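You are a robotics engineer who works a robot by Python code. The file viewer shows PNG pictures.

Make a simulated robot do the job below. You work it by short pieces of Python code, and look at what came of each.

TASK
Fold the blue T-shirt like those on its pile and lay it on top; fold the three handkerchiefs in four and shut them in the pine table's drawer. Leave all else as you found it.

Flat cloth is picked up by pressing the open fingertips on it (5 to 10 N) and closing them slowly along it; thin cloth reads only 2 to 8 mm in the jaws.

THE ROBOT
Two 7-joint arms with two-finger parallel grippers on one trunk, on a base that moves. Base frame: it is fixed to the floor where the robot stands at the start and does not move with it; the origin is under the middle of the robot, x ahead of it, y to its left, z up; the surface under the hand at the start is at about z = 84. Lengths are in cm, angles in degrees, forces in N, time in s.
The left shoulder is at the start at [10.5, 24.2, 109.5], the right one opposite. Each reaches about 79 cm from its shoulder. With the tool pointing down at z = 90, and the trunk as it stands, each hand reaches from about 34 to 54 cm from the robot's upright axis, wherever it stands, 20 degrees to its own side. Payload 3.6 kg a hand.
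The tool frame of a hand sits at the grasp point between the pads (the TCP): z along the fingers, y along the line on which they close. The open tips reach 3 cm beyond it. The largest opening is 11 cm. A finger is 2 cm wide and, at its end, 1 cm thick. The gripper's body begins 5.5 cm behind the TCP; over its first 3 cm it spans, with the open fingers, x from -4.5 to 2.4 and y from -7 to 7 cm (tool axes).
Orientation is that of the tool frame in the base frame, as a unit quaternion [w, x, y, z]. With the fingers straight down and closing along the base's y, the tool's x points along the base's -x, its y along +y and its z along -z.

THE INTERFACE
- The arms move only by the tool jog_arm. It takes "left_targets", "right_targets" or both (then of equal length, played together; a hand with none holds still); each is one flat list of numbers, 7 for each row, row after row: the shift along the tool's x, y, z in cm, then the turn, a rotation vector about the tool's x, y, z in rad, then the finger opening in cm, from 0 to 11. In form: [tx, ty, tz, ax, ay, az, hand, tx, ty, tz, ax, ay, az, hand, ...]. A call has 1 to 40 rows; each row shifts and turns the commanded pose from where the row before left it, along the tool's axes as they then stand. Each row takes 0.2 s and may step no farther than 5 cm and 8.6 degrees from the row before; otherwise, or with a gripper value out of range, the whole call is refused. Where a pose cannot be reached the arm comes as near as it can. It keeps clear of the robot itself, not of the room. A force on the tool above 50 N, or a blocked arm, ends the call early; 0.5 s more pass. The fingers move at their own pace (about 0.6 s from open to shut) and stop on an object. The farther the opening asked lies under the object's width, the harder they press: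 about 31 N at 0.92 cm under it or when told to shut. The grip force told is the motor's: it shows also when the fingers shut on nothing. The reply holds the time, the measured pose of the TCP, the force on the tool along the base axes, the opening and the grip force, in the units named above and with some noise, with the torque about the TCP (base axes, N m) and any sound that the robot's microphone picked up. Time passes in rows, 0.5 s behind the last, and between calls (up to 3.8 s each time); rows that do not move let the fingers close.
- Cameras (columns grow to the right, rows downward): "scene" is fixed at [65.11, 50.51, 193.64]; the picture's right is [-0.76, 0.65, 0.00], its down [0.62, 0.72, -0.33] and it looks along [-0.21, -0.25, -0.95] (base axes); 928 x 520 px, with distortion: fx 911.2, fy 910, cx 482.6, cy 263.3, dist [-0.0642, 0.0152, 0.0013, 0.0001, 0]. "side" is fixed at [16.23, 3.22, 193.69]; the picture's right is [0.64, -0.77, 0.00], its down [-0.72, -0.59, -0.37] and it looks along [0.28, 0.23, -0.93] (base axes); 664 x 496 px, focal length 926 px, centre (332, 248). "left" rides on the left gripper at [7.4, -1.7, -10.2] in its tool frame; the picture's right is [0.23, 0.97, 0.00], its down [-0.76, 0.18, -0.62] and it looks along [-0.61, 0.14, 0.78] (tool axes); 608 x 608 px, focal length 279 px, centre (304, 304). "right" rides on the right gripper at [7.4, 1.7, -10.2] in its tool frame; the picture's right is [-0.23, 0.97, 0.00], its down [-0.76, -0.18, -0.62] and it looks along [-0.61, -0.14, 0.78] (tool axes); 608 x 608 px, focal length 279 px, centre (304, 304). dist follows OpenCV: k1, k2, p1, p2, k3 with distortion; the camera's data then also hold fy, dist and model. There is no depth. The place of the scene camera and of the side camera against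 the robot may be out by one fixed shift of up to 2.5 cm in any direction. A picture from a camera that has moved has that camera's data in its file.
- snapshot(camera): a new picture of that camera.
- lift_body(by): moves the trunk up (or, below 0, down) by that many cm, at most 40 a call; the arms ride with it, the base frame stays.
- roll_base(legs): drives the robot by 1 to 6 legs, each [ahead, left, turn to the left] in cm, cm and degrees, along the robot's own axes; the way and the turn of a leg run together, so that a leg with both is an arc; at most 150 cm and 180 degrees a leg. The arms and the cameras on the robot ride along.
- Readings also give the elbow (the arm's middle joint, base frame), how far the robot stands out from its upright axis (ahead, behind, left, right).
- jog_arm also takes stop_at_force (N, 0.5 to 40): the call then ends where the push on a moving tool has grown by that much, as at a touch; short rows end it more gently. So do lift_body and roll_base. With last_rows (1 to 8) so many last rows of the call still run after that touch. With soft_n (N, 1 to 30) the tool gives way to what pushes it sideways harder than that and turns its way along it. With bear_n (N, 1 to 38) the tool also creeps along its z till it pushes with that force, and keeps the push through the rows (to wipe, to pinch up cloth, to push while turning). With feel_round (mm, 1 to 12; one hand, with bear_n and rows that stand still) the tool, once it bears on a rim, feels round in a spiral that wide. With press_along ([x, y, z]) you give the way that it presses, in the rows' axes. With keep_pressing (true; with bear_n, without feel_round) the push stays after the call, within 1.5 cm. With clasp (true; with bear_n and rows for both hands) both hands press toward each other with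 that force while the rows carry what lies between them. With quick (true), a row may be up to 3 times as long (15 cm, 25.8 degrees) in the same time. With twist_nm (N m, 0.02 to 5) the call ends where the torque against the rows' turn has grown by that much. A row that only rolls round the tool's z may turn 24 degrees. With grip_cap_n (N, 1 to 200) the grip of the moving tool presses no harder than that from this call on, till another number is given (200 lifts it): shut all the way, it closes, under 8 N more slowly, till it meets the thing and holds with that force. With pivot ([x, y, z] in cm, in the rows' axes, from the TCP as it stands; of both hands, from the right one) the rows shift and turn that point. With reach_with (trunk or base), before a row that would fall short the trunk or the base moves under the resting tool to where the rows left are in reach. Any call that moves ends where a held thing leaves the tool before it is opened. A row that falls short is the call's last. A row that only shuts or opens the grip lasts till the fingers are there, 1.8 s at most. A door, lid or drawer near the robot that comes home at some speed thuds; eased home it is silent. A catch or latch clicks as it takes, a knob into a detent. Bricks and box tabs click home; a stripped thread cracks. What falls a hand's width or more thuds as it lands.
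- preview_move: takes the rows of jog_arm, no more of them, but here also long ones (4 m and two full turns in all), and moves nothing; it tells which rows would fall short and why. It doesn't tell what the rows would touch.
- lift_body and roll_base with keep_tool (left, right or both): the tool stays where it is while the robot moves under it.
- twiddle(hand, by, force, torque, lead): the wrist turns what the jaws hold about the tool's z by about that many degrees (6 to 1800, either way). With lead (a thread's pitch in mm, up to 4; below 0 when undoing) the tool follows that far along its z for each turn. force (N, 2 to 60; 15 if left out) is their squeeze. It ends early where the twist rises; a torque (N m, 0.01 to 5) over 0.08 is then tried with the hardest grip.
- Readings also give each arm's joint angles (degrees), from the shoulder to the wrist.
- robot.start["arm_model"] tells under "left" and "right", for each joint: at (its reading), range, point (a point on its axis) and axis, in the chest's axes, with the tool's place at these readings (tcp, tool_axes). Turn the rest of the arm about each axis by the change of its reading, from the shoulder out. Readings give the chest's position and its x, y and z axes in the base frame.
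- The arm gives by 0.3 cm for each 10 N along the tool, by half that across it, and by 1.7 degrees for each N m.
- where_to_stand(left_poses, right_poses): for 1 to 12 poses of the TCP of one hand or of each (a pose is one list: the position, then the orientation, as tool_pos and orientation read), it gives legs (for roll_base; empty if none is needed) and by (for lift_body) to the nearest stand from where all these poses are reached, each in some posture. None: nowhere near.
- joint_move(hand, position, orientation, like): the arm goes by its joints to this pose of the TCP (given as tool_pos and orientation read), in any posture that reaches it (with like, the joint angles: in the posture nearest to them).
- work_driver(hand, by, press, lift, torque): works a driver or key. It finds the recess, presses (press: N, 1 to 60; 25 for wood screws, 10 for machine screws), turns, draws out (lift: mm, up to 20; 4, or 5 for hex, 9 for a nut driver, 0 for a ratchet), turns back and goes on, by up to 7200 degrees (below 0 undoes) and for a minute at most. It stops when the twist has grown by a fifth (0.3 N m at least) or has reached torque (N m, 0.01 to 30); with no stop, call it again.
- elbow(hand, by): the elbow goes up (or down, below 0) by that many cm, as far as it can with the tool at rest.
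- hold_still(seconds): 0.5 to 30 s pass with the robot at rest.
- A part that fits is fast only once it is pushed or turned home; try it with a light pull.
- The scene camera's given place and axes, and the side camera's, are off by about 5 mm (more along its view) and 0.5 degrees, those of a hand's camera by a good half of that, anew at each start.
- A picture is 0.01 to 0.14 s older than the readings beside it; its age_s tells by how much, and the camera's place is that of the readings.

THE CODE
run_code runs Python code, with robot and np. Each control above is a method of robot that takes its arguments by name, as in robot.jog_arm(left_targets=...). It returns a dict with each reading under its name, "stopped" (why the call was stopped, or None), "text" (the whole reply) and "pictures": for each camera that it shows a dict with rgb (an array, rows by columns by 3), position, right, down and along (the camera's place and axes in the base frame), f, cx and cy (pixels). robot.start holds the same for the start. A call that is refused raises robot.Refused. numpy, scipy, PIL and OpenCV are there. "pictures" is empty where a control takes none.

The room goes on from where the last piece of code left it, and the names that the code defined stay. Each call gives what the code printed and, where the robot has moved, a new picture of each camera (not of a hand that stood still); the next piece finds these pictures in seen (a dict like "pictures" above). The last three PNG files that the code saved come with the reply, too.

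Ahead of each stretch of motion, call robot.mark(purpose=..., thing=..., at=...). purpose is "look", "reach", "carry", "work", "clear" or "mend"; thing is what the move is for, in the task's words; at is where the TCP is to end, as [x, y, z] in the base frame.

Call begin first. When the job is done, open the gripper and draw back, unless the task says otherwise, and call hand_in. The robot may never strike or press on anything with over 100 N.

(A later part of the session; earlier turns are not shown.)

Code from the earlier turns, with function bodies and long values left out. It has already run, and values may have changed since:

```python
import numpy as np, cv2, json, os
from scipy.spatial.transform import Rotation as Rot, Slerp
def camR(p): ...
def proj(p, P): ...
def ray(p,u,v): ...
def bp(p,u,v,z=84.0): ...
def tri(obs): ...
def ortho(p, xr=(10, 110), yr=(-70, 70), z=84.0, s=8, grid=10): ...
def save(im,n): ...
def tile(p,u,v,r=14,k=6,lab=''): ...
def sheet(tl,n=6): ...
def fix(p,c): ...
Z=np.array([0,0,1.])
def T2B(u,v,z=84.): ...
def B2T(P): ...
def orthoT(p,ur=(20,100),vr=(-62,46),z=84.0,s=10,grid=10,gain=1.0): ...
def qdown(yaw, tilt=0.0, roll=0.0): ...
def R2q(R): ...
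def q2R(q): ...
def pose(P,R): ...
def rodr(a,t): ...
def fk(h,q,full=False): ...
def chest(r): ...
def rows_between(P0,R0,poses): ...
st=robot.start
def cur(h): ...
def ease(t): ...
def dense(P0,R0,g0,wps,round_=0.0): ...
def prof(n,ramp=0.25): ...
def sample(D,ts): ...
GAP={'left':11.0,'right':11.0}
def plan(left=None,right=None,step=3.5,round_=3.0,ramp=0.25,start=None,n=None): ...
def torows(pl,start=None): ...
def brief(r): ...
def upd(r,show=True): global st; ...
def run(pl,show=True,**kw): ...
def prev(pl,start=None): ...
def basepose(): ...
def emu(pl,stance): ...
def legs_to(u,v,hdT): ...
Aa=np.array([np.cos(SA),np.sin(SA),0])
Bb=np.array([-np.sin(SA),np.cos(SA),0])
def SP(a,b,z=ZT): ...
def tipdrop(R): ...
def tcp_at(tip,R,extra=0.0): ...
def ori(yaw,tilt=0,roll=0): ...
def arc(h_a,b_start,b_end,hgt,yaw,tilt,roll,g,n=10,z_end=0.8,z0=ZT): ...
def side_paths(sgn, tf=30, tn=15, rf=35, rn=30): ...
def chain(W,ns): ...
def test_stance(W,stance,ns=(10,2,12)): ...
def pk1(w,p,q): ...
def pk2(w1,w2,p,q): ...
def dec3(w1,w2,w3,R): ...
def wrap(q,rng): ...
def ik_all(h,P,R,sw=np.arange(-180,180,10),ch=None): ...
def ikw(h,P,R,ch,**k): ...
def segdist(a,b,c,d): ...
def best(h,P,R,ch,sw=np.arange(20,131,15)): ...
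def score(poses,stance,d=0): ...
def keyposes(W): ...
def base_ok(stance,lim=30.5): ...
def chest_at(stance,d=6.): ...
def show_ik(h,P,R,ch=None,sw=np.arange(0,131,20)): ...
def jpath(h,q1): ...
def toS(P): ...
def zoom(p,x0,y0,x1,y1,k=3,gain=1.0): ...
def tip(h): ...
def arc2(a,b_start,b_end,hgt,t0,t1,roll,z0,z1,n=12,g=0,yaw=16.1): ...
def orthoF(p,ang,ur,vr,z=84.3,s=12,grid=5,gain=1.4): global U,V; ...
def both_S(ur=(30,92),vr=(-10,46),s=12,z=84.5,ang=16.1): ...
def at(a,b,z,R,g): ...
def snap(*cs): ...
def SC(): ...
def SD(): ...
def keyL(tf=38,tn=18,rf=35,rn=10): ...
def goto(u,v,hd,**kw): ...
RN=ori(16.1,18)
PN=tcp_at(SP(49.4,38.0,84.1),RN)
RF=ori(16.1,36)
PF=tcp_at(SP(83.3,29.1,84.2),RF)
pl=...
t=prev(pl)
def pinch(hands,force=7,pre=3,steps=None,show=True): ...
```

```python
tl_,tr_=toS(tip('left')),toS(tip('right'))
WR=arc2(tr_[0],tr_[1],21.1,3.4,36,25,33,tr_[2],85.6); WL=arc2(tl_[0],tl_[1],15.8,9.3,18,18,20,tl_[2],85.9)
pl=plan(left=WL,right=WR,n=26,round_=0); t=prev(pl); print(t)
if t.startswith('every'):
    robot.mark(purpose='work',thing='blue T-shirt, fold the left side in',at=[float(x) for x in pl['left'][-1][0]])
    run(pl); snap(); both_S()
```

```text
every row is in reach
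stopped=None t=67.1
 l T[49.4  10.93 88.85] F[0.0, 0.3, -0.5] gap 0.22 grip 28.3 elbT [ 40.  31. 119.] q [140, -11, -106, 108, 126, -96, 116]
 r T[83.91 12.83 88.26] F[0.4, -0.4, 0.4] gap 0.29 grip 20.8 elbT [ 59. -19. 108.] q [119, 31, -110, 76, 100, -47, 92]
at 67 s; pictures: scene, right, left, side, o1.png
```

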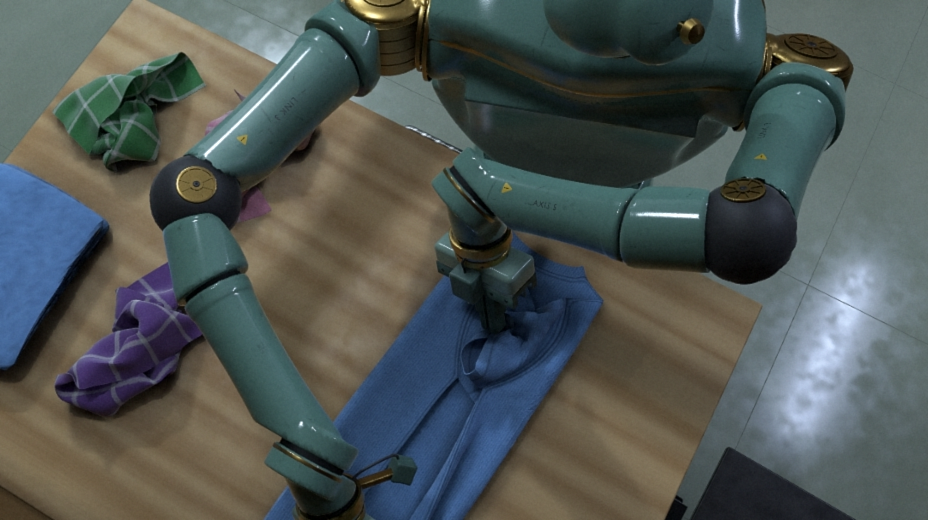

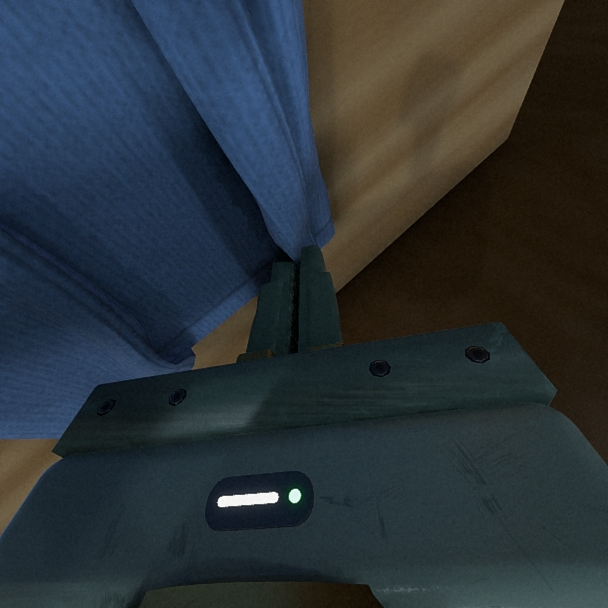

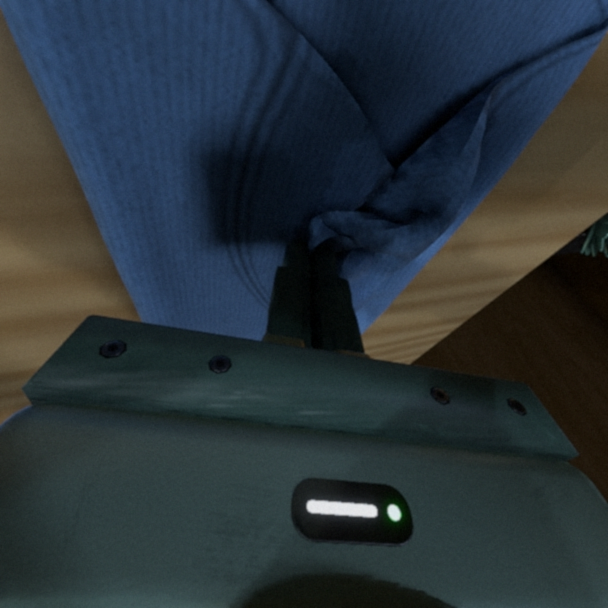

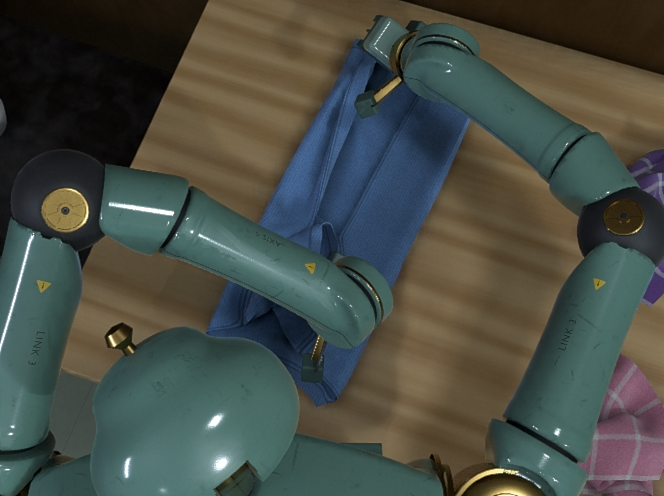

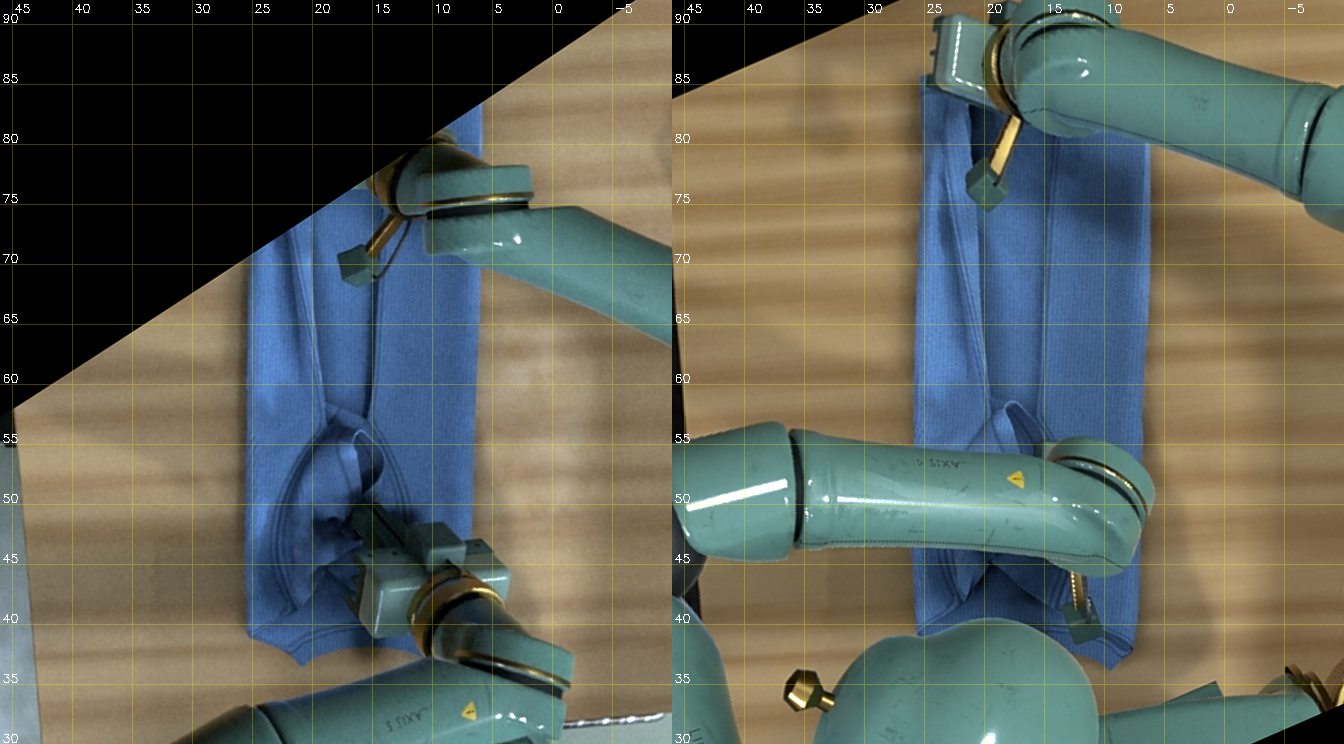

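```python
run(plan(left=[at(49.2,14.6,86.0,ori(16.1,18,20),0)],right=[at(83.6,19.4,85.6,ori(16.1,25,33),0)],n=3),show=False)
robot.mark(purpose='clear',thing='blue T-shirt',at=[float(x) for x in SP(49,4,93)])
p1=plan(left=[at(49.2,14.8,86.2,ori(16.1,18,12),3),at(49.6,15.2,86.0,ori(16.1,18,0),6.5)],right=[at(83.6,19.4,85.7,ori(16.1,26,22),2.5),at(83.6,19.2,85.5,ori(16.1,27,8),3.5)],n=6,round_=0)
s={h:p[-1] for h,p in p1.items()}
p2=plan(left=[at(49.7,14,85.6,ori(16.1,18,0),6.5),at(49.5,4,85.5,ori(16.1,18,0),5),at(49,3,91,ori(16.1,18,0),4)],right=[at(83.6,18,85.2,ori(16.1,28,4),3.5),at(83.6,12.5,85.2,ori(16.1,28,2),3.5),at(83,10,90,ori(16.1,30,0),4)],n=14,round_=1.0,start=s)
pl={h:p1[h]+p2[h] for h in p1}; t=prev(pl); print(t)
if t.startswith('every'): run(pl); snap(); both_S()
```

```text
every row is in reach
stopped=None t=72.6
 l T[48.01 -1.03 94.09] F[-0.4, -0.5, -0.7] gap 4.05 grip 0.1 elbT [ 40.  28. 118.] q [139, -17, -92, 97, 126, -91, 118]
 r T[82.    3.24 92.93] F[0.7, 0.0, -0.3] gap 3.91 grip 0.0 elbT [ 57. -20. 115.] q [135, 30, -121, 83, 108, -80, 98]
at 73 s; pictures: scene, right, left, side, o1.png
```

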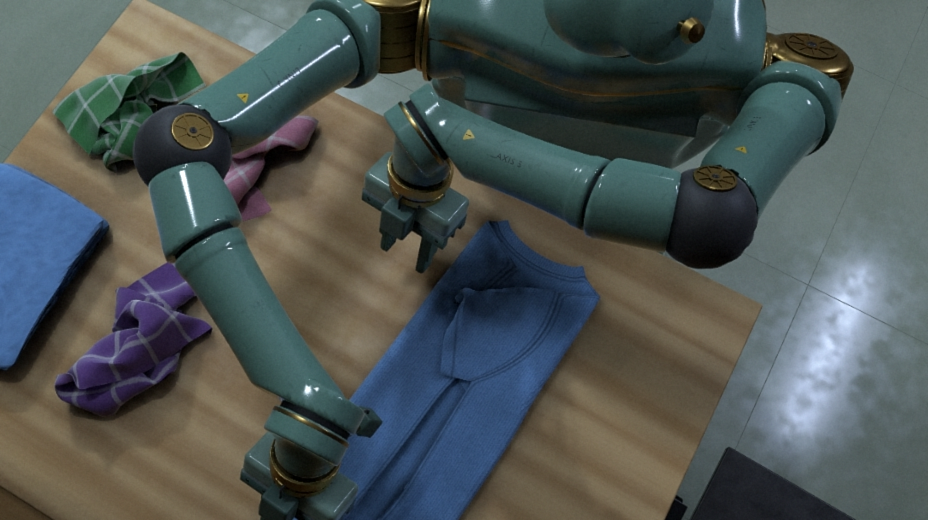

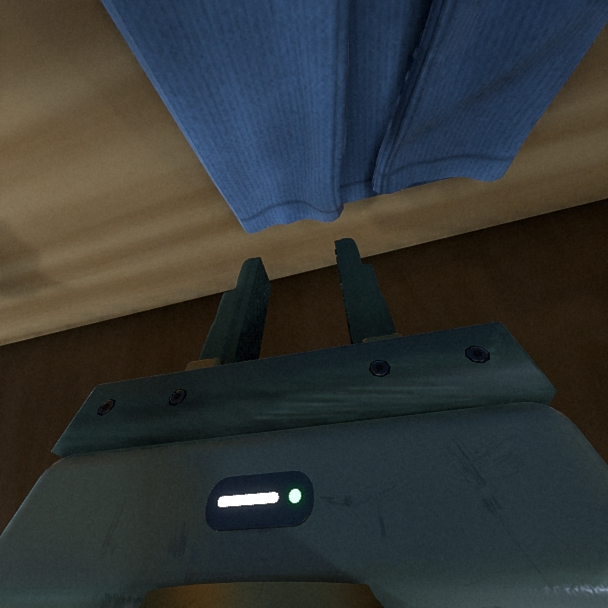

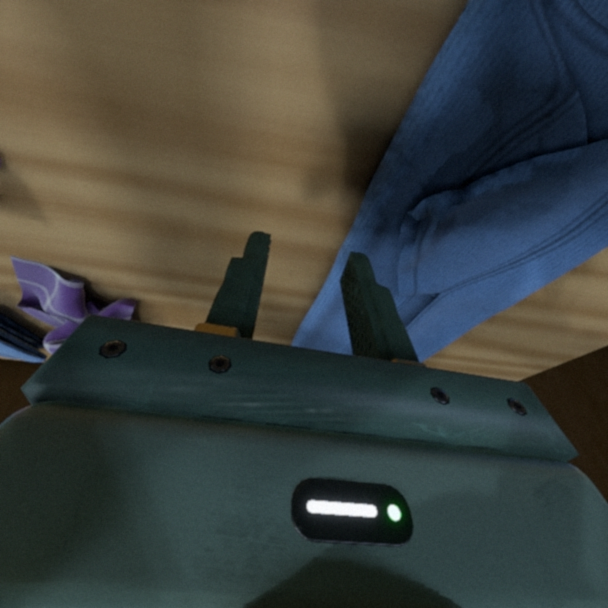

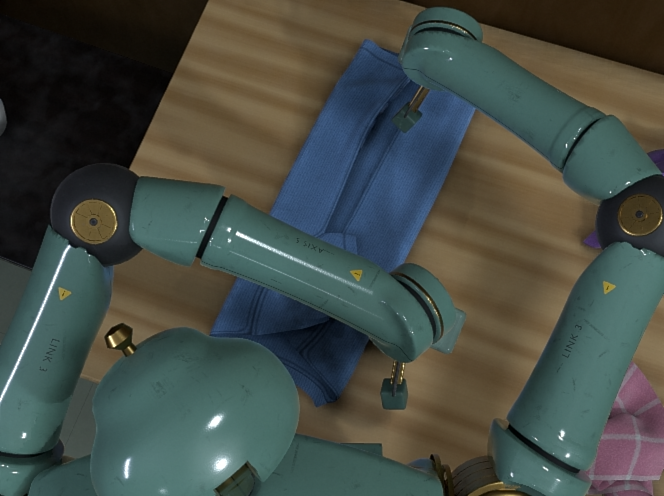

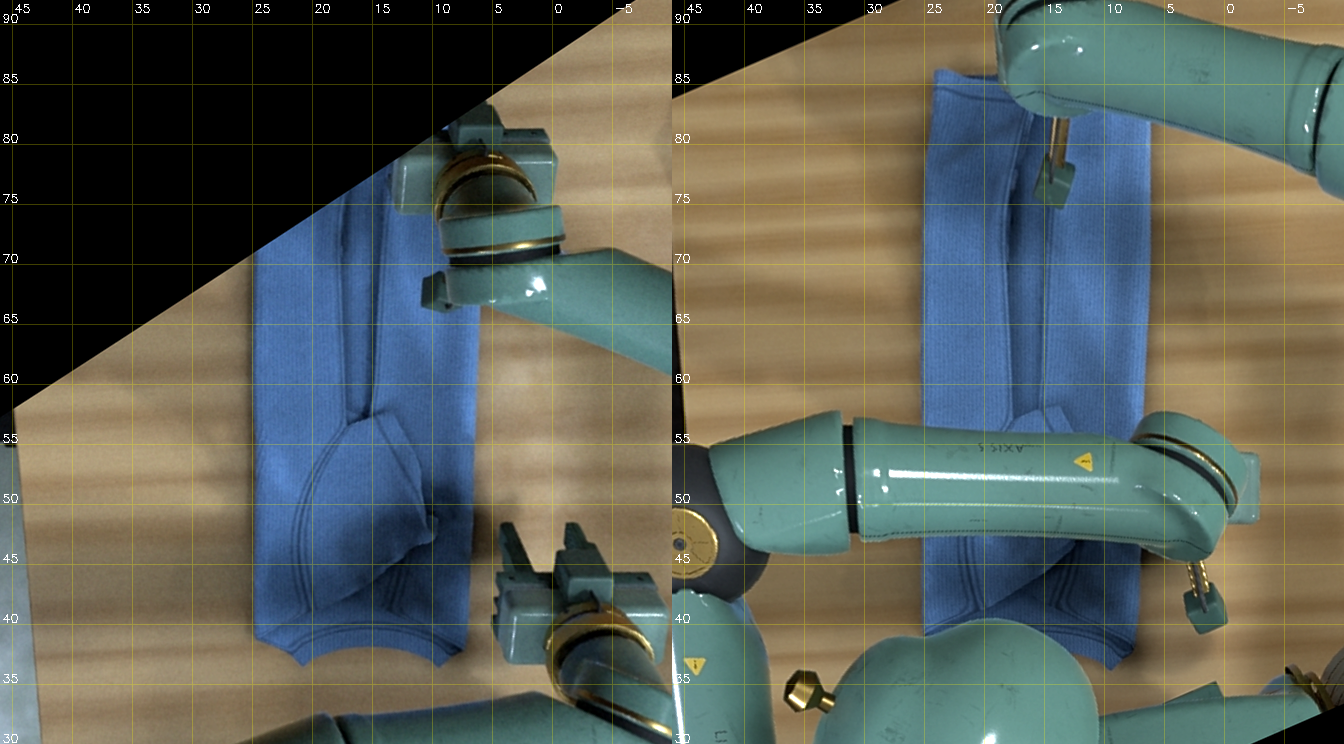

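```python
b,hd=basepose(); f=np.array([np.cos(np.radians(hd)),np.sin(np.radians(hd)),0]); n_=np.array([-f[1],f[0],0])
p=SC(); o=p['position']
print('cam lateral',(o-b)@n_)
for uv in ((565,182),(560,192),(693,27)):
    d=ray(p,*uv); t=((b-o)@n_)/(d@n_); X=o+d*t; print(uv,'ahead',round((X-b)@f,1),'z',round(X[2],1))
# marker seen from the earlier stand too
b1=np.array([-1.74,17.33,0]); Rz=Rot.from_euler('z',hd-(-0.2),degrees=True).as_matrix()
p1=dict(p); p1['position']=Rz@(p['position']-b1)+b
for k in ('right','down','along'): p1[k]=Rz@p[k]
X,res=tri([(p,565,182),(p1,585,167)]); print('marker ahead',(X-b)@f,'lat',(X-b)@n_,'z',X[2],res)
save(zoom(p,380,60,780,260,3,2.0),'o2.png')
def orib(yawS,tilt,pitch=0.):
    # hand yawed against the shirt's axis, tilted, then pitched about the shirt's cross axis (fingers forward)
    return rodr(Bb,-np.radians(pitch))@ori(16.1+yawS,tilt)
print(orib(0,0,30)[:,2]@Aa)
def keyH(yw=70,t=35):
    def pr(a,b,z,R): return at(a,b,z,R,0)[:2]
    return [{'left':pr(83,21.5,84.6,orib(-yw,t)),'right':pr(83,9,84.6,orib(yw,t))},
            {'left':pr(62,21.8,102,orib(-yw,t,15)),'right':pr(62,9.5,102,orib(yw,t,15))}]
for yw,t in ((70,35),(60,35),(60,40),(50,35)):
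    res=[]
    for u in (6,8,10):
        for v in (6,9,12,15):
            for hd_ in (-5,0,5):
                if base_ok((u,v,hd_)): res.append((score(keyH(yw,t),(u,v,hd_),6),(u,v,hd_)))
    res=[r for r in res if r[0][0]>0]; res.sort(key=lambda r:-r[0][0]); print(yw,t,[(float(a),float(b),c) for (a,b),c in res[:6]])
```

```text
cam lateral -2.588022935481306
(565, 182) ahead 9.9 z 59.0
(560, 192) ahead -3.9 z 23.6
(693, 27) ahead 59.5 z 176.4
marker ahead 16.60162815677043 lat -0.23231162791403306 z 73.03373120412539 [np.float64(0.21624019865912922), np.float64(0.21624019865911978)]
0.4999999999999999
70 35 [(29.1, 15.5, (8, 15, -5)), (27.4, 15.5, (8, 12, -5)), (24.8, 15.5, (10, 6, 0)), (23.8, 15.5, (8, 9, -5)), (23.1, 15.5, (10, 9, 0)), (22.8, 15.5, (10, 9, -5))]
60 35 [(27.7, 15.3, (6, 15, -5)), (25.5, 15.3, (6, 12, -5)), (25.5, 15.3, (8, 6, 0)), (25.0, 15.3, (8, 15, -5)), (23.6, 15.3, (8, 9, 0)), (23.4, 15.3, (8, 12, -5))]
60 40 [(26.5, 15.6, (6, 6, 0)), (26.5, 15.6, (6, 15, -5)), (25.2, 15.6, (6, 12, -5)), (24.4, 15.6, (6, 9, -5)), (24.3, 15.6, (6, 9, 0)), (23.2, 15.6, (6, 6, -5))]
50 35 [(26.5, 14.9, (6, 6, 0)), (25.6, 14.9, (6, 15, -5)), (24.8, 14.9, (6, 9, 0)), (23.8, 14.9, (6, 12, -5)), (22.9, 14.9, (6, 12, 0)), (22.6, 14.9, (6, 9, -5))]
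at 73 s; pictures: o2.png
```

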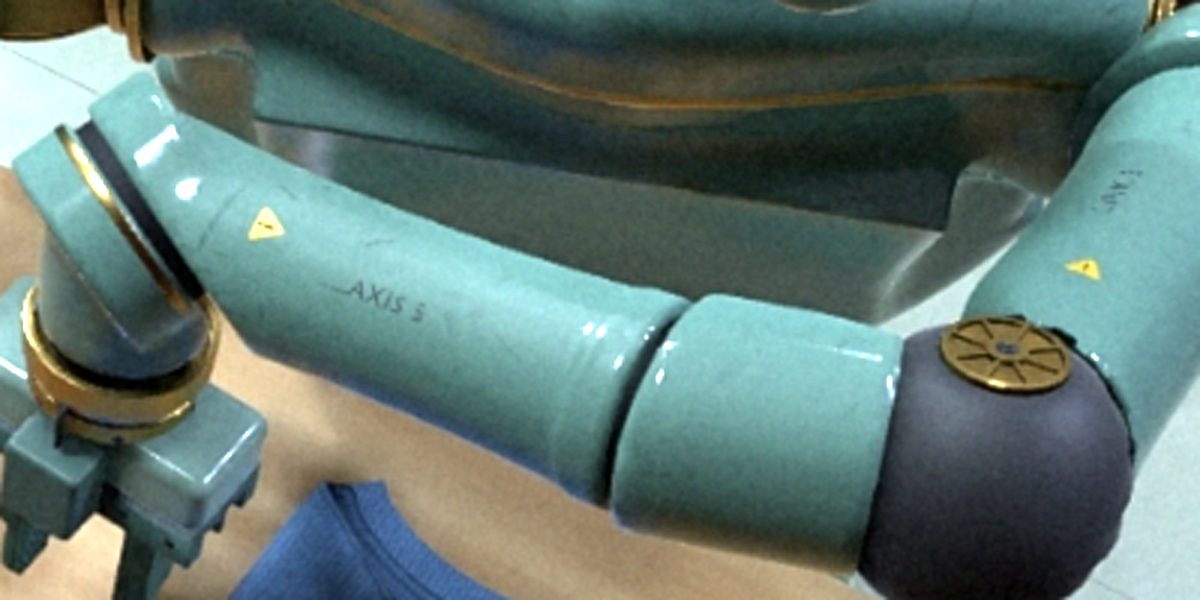

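```python
RHL=orib(-68,35); RHR=orib(68,35)
robot.mark(purpose='reach',thing='blue T-shirt, hem corners',at=[float(x) for x in SP(83,21.3,87)])
goto(8,12,-4,keep_tool='right'); print(brief(st))
pl=plan(left=[at(58,19,97,orib(-35,25),4),at(82,21.3,89,RHL,4)],right=[at(82.5,8.5,91,orib(34,32),4),at(82,9.2,89,RHR,4)],round_=6)
t=prev(pl); print(t)
if t.startswith('every'): run(pl); snap('scene','side','left','right'); both_S()
```

```text
base [ 7.6 10.6  0. ] 0.3 None
stopped=None t=75.6
 l T[44.17 -6.96 94.09] F[-0.7, -0.3, -0.6] gap 4.05 grip 0.1 elbT [ 46.  23. 118.] q [139, -17, -92, 97, 126, -91, 118]
 r T[82.02  3.42 92.95] F[0.6, -0.4, -0.1] gap 3.91 grip 0.1 elbT [ 51. -15. 112.] q [126, 7, -112, 59, 112, -78, 81]
every row is in reach
stopped=None t=80.2
 l T[82.98 16.12 91.97] F[-1.6, -1.1, -0.9] gap 4.05 grip 0.0 elbT [ 52.  34. 104.] q [107, 3, -64, 26, 122, -94, -25]
 r T[81.69  0.87 91.94] F[-0.1, -0.4, 0.9] gap 3.91 grip 0.0 elbT [ 51. -22. 105.] q [110, 20, -84, 53, 128, -78, -12]
at 80 s; pictures: scene, right, left, side, o1.png
```

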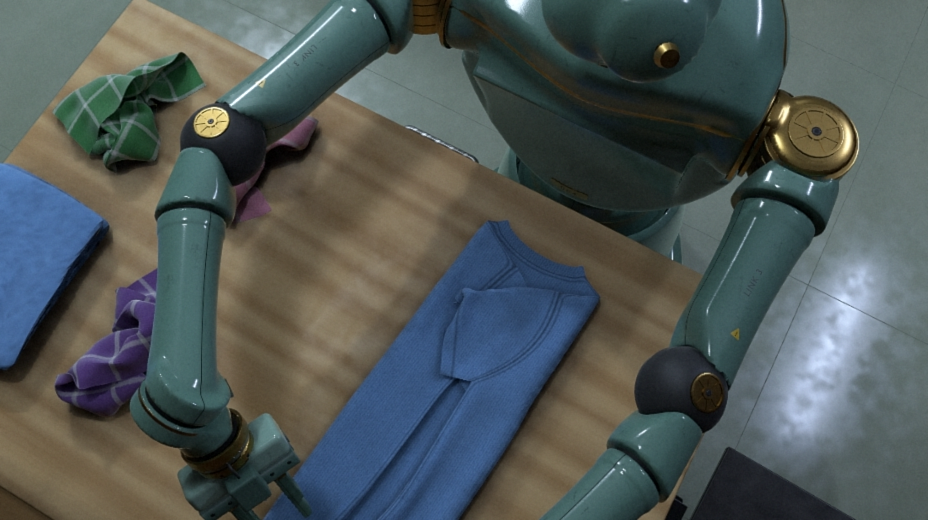

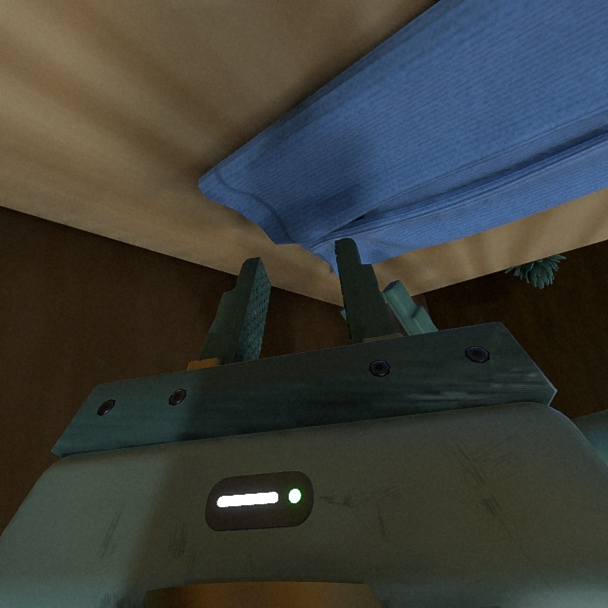

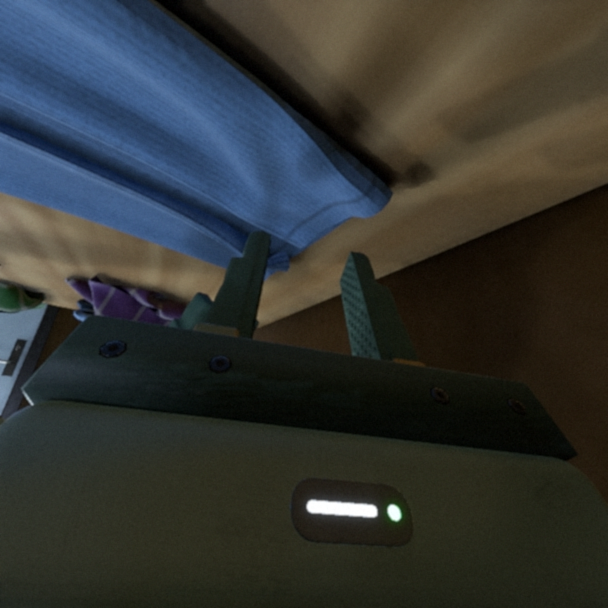

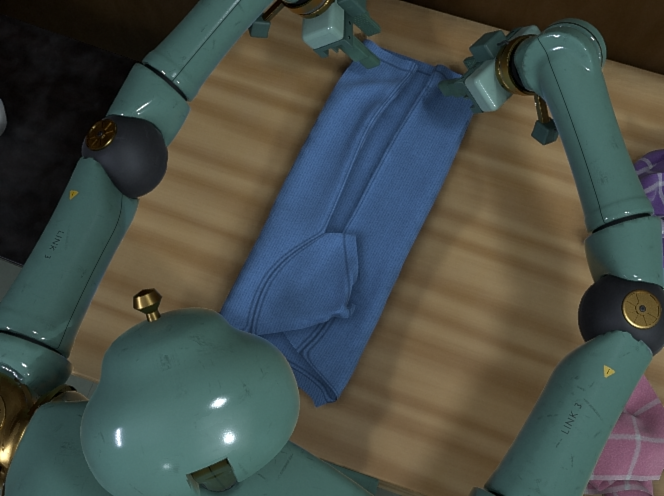

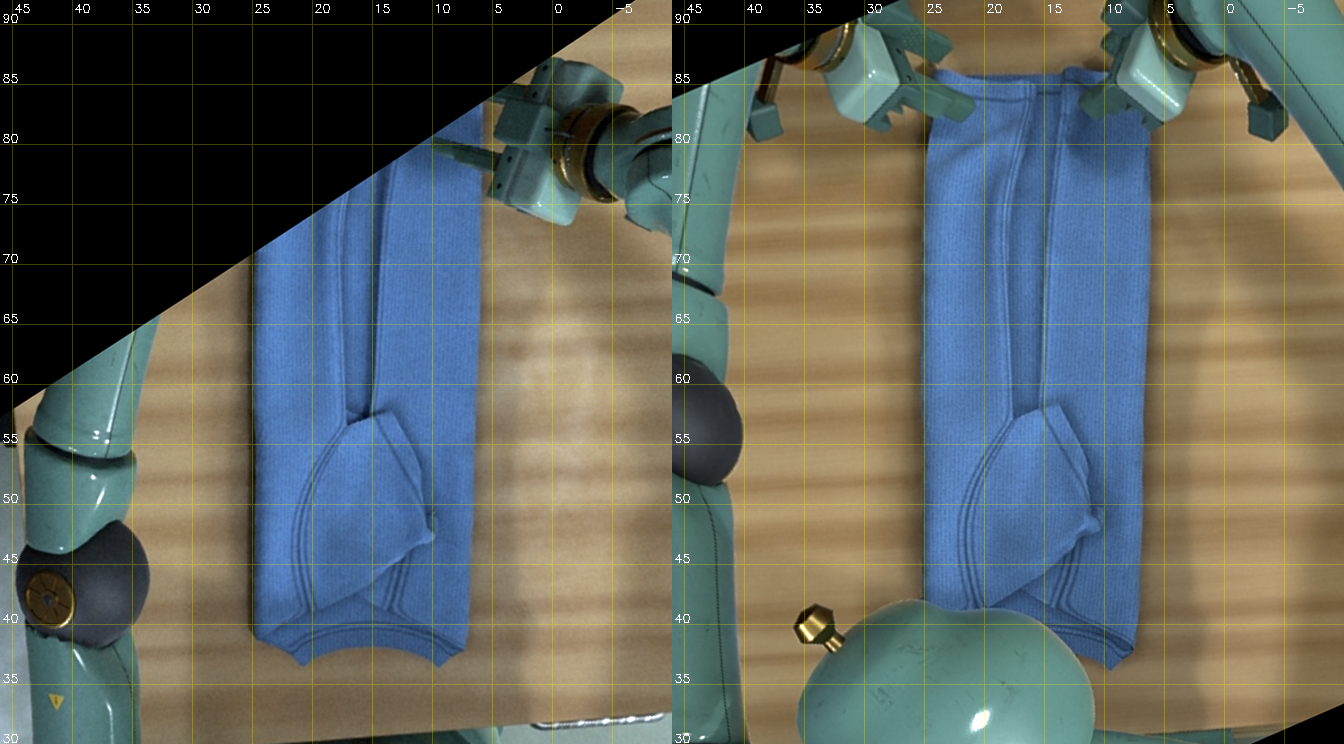

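```python
RHL=orib(-62,36); RHR=orib(62,36)
pl=plan(left=[at(82.8,21.3,85.0,RHL,4)],right=[at(82.8,9.2,84.8,RHR,4)],step=1.2); t=prev(pl); print(t)
if t.startswith('every'):
    run(pl,stop_at_force=5); pinch(['left','right'],8); print(toS(tip('left')),toS(tip('right'))); snap('scene','side','left','right'); both_S()
```

```text
every row is in reach
stopped=None t=82.3
 l T[83.6  16.03 87.88] F[-2.0, -1.2, -0.5] gap 4.03 grip 0.1 elbT [ 52.  36. 101.] q [102, 6, -65, 33, 116, -84, -21]
 r T[82.34  0.86 87.67] F[0.2, -0.4, 0.6] gap 3.91 grip 0.0 elbT [ 51. -22. 102.] q [106, 22, -86, 56, 121, -70, -8]
stopped=None t=85.5
 l T[83.44 15.99 87.58] F[-2.2, -1.5, 7.5] gap 0.34 grip 27.7 elbT [ 52.  36. 100.] q [101, 7, -65, 35, 115, -83, -21]
 r T[82.22  0.9  86.93] F[-0.4, -0.5, 8.0] gap 0.22 grip 20.9 elbT [ 51. -22. 102.] q [105, 22, -86, 56, 120, -68, -8]
[82.69 21.21 84.69] [82.71  9.2  84.04]
at 86 s; pictures: scene, right, left, side, o1.png
```

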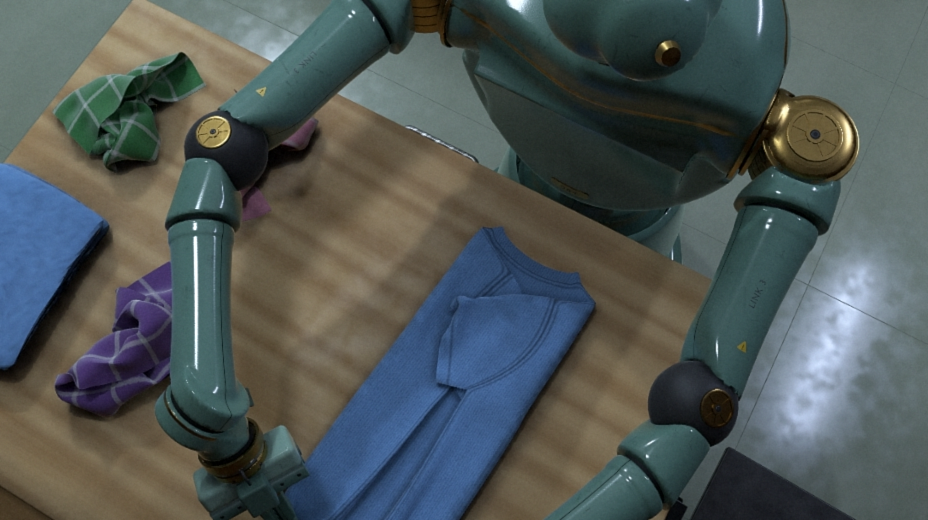

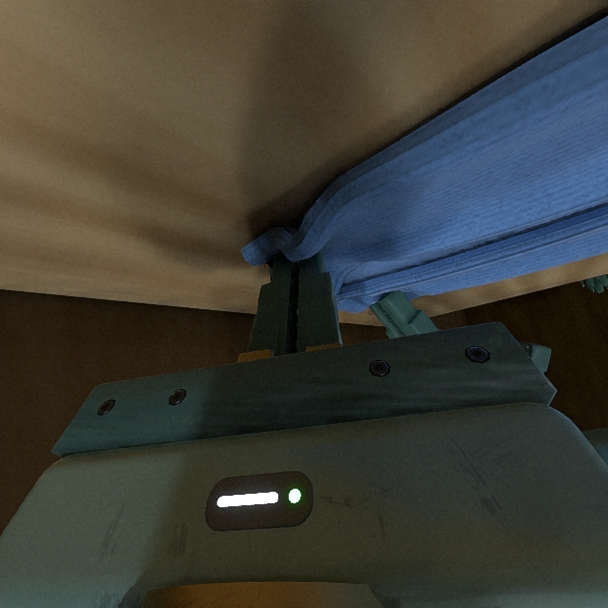

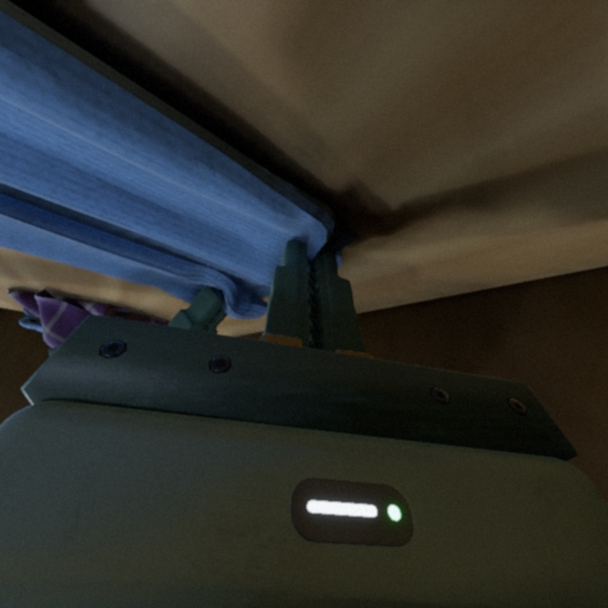

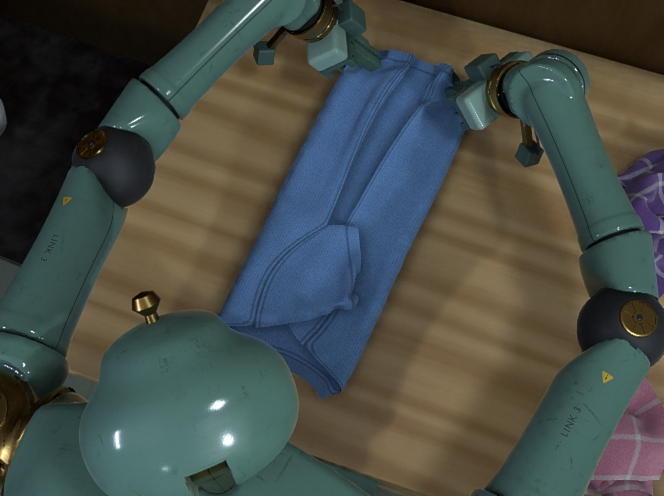

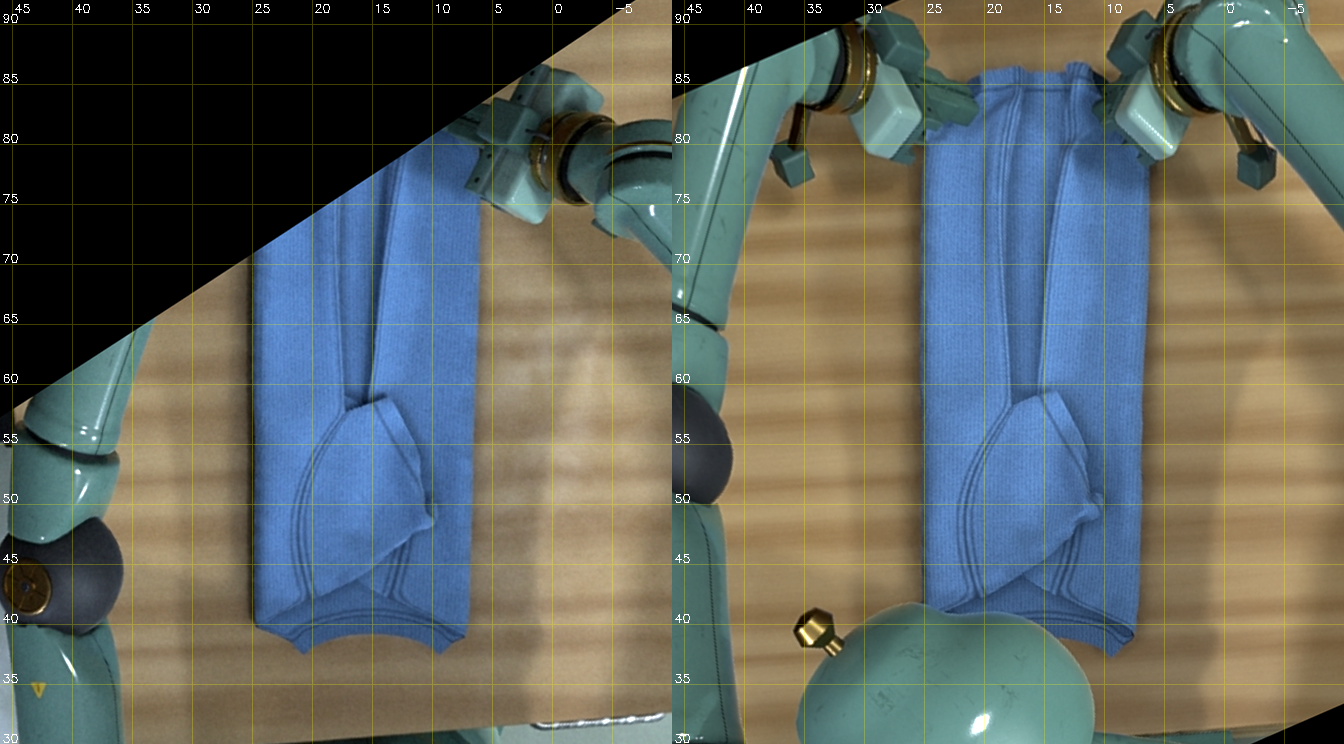

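```python
def lowest(h,P,R):
    s=-1.7 if h=='left' else 1.7
    body=min((P+R@np.array([x,y,z]))[2] for x in (-4.5,2.4) for y in (-7,7) for z in (-5.5,-8.5))
    return round(body,1), round((P+R@np.array([7.4,s,-10.2]))[2]-2.4,1), round((P-19*R[:,2])[2]-5,1)
def hemp(a,z,tilt,pitch,db=0.,g=0): return at(a,21.2+db,z+0.3,orib(-62,tilt,pitch),g), at(a,9.2+db,z-0.3,orib(62,tilt,pitch),g)
w=[hemp(81.8,89,35,2),hemp(78,94.5,32,6,0.2),hemp(71,98.5,28,12,0.3)]
pl=plan(left=[x[0] for x in w],right=[x[1] for x in w],step=2.0,round_=3); t=prev(pl); print(t)
e=hemp(42.4,86.8,18,30,0.7); print(lowest('left',*e[0][:2]),lowest('right',*e[1][:2]))
robot.mark(purpose='work',thing='blue T-shirt, fold the hem to the collar',at=[float(x) for x in e[0][0]])
if t.startswith('every'): run(pl); snap(); both_S()
```

```text
every row is in reach
(np.float64(90.0), np.float64(91.0), np.float64(99.4)) (np.float64(89.4), np.float64(90.4), np.float64(98.8))
stopped=None t=88.2
 l T[ 71.66  17.   101.34] F[-1.4, -0.9, -1.4] gap 0.32 grip 27.3 elbT [ 49.  47. 106.] q [113, 29, -71, 88, 115, -92, 18]
 r T[ 70.47   2.52 100.82] F[0.5, -0.1, 0.2] gap 0.22 grip 21.0 elbT [ 47. -29. 112.] q [127, 34, -91, 96, 115, -77, 27]
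at 89 s; pictures: scene, right, left, side, o1.png
```

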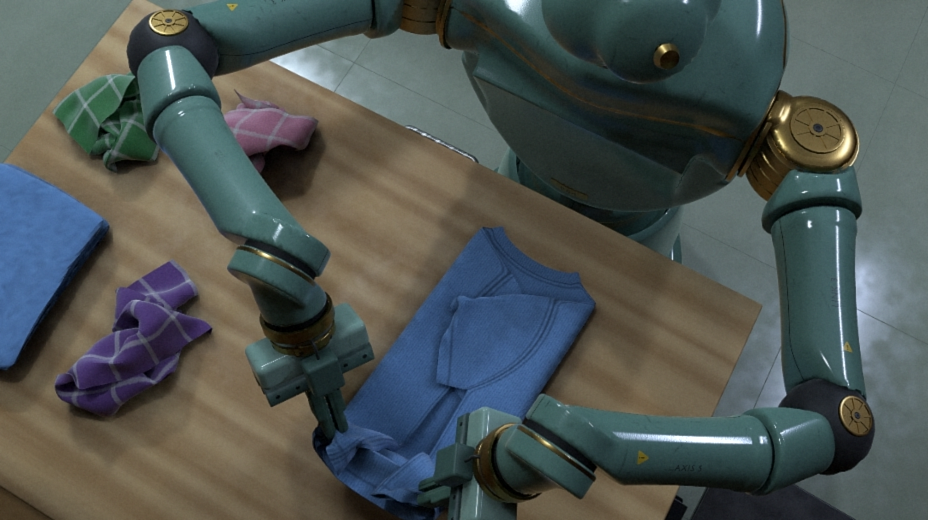

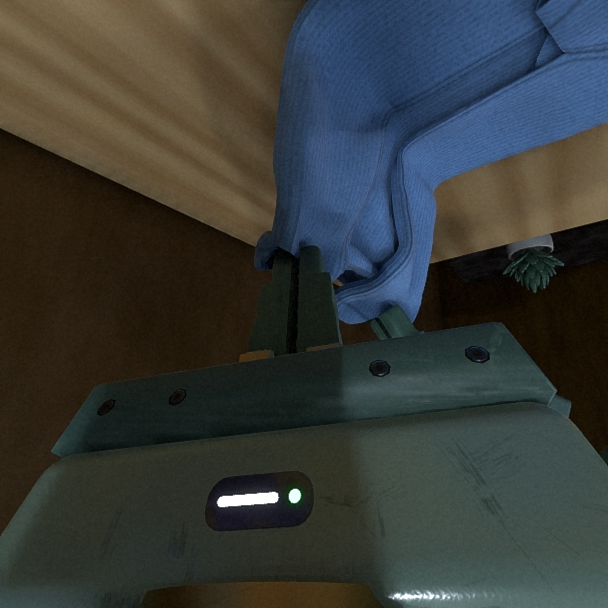

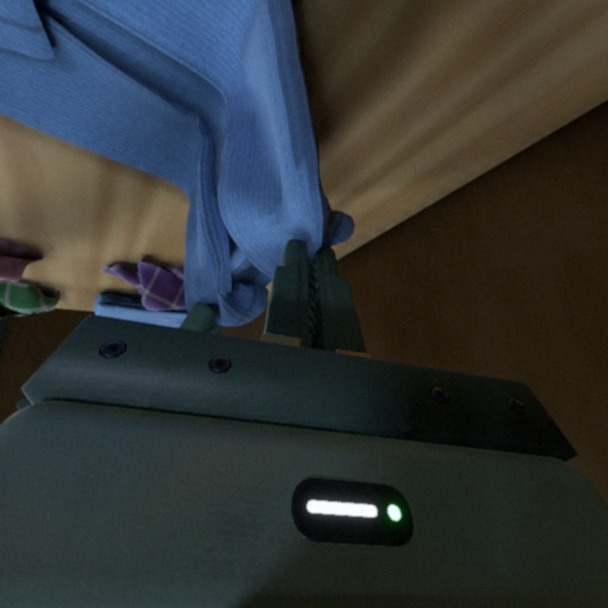

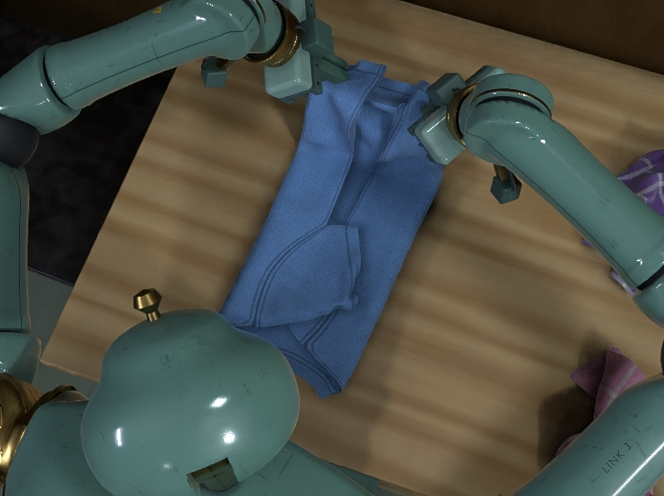

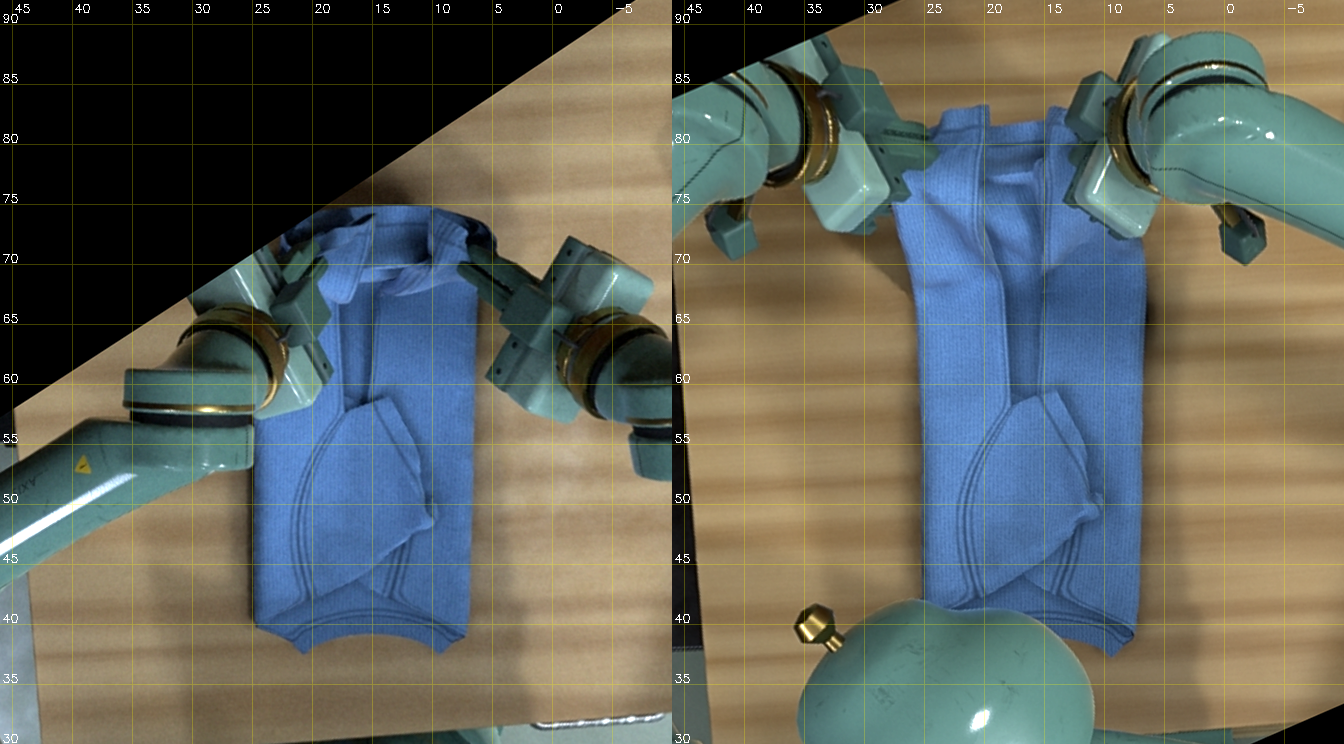

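```python
b,hd=basepose(); tgt=B2T(b-Aa*17); goto(tgt[0],tgt[1],hd-20.8); print(toS(tip('left')),toS(tip('right')))
def hemp(a,z,tilt,pitch,db=0.,g=0,sp=0.6): return at(a,21.2+db+sp,z+0.3,orib(-62,tilt,pitch),g), at(a,9.2+db-sp,z-0.3,orib(62,tilt,pitch),g)
w=[hemp(48.5,95.5,24,22,0.5),hemp(44.5,91,20,30,0.7),hemp(43,87.3,18,36,0.7)]
print(lowest('left',*w[-1][0][:2]),lowest('right',*w[-1][1][:2]))
pl=plan(left=[x[0] for x in w],right=[x[1] for x in w],step=1.8,round_=3); t=prev(pl); print(t)
if t.startswith('every'): run(pl); snap(); both_S(ur=(28,72),s=16,vr=(-4,36),z=85.5)
```

```text
base [-9.5 11.9  0. ] 0.4 None
[54.06 21.64 98.37] [54.01  9.58 97.84]
(np.float64(89.4), np.float64(90.4), np.float64(98.5)) (np.float64(88.8), np.float64(89.8), np.float64(97.9))
every row is in reach
stopped=None t=93.9
 l T[42.76 19.89 90.49] F[-1.3, -0.7, -1.3] gap 0.32 grip 26.2 elbT [ 28.  55. 100.] q [101, 42, -81, 135, 73, -92, 50]
 r T[41.53  5.14 89.98] F[1.1, -0.2, 0.2] gap 0.22 grip 20.6 elbT [ 31. -27. 110.] q [124, 33, -106, 136, 73, -91, 78]
at 94 s; pictures: scene, right, left, side, o1.png
```

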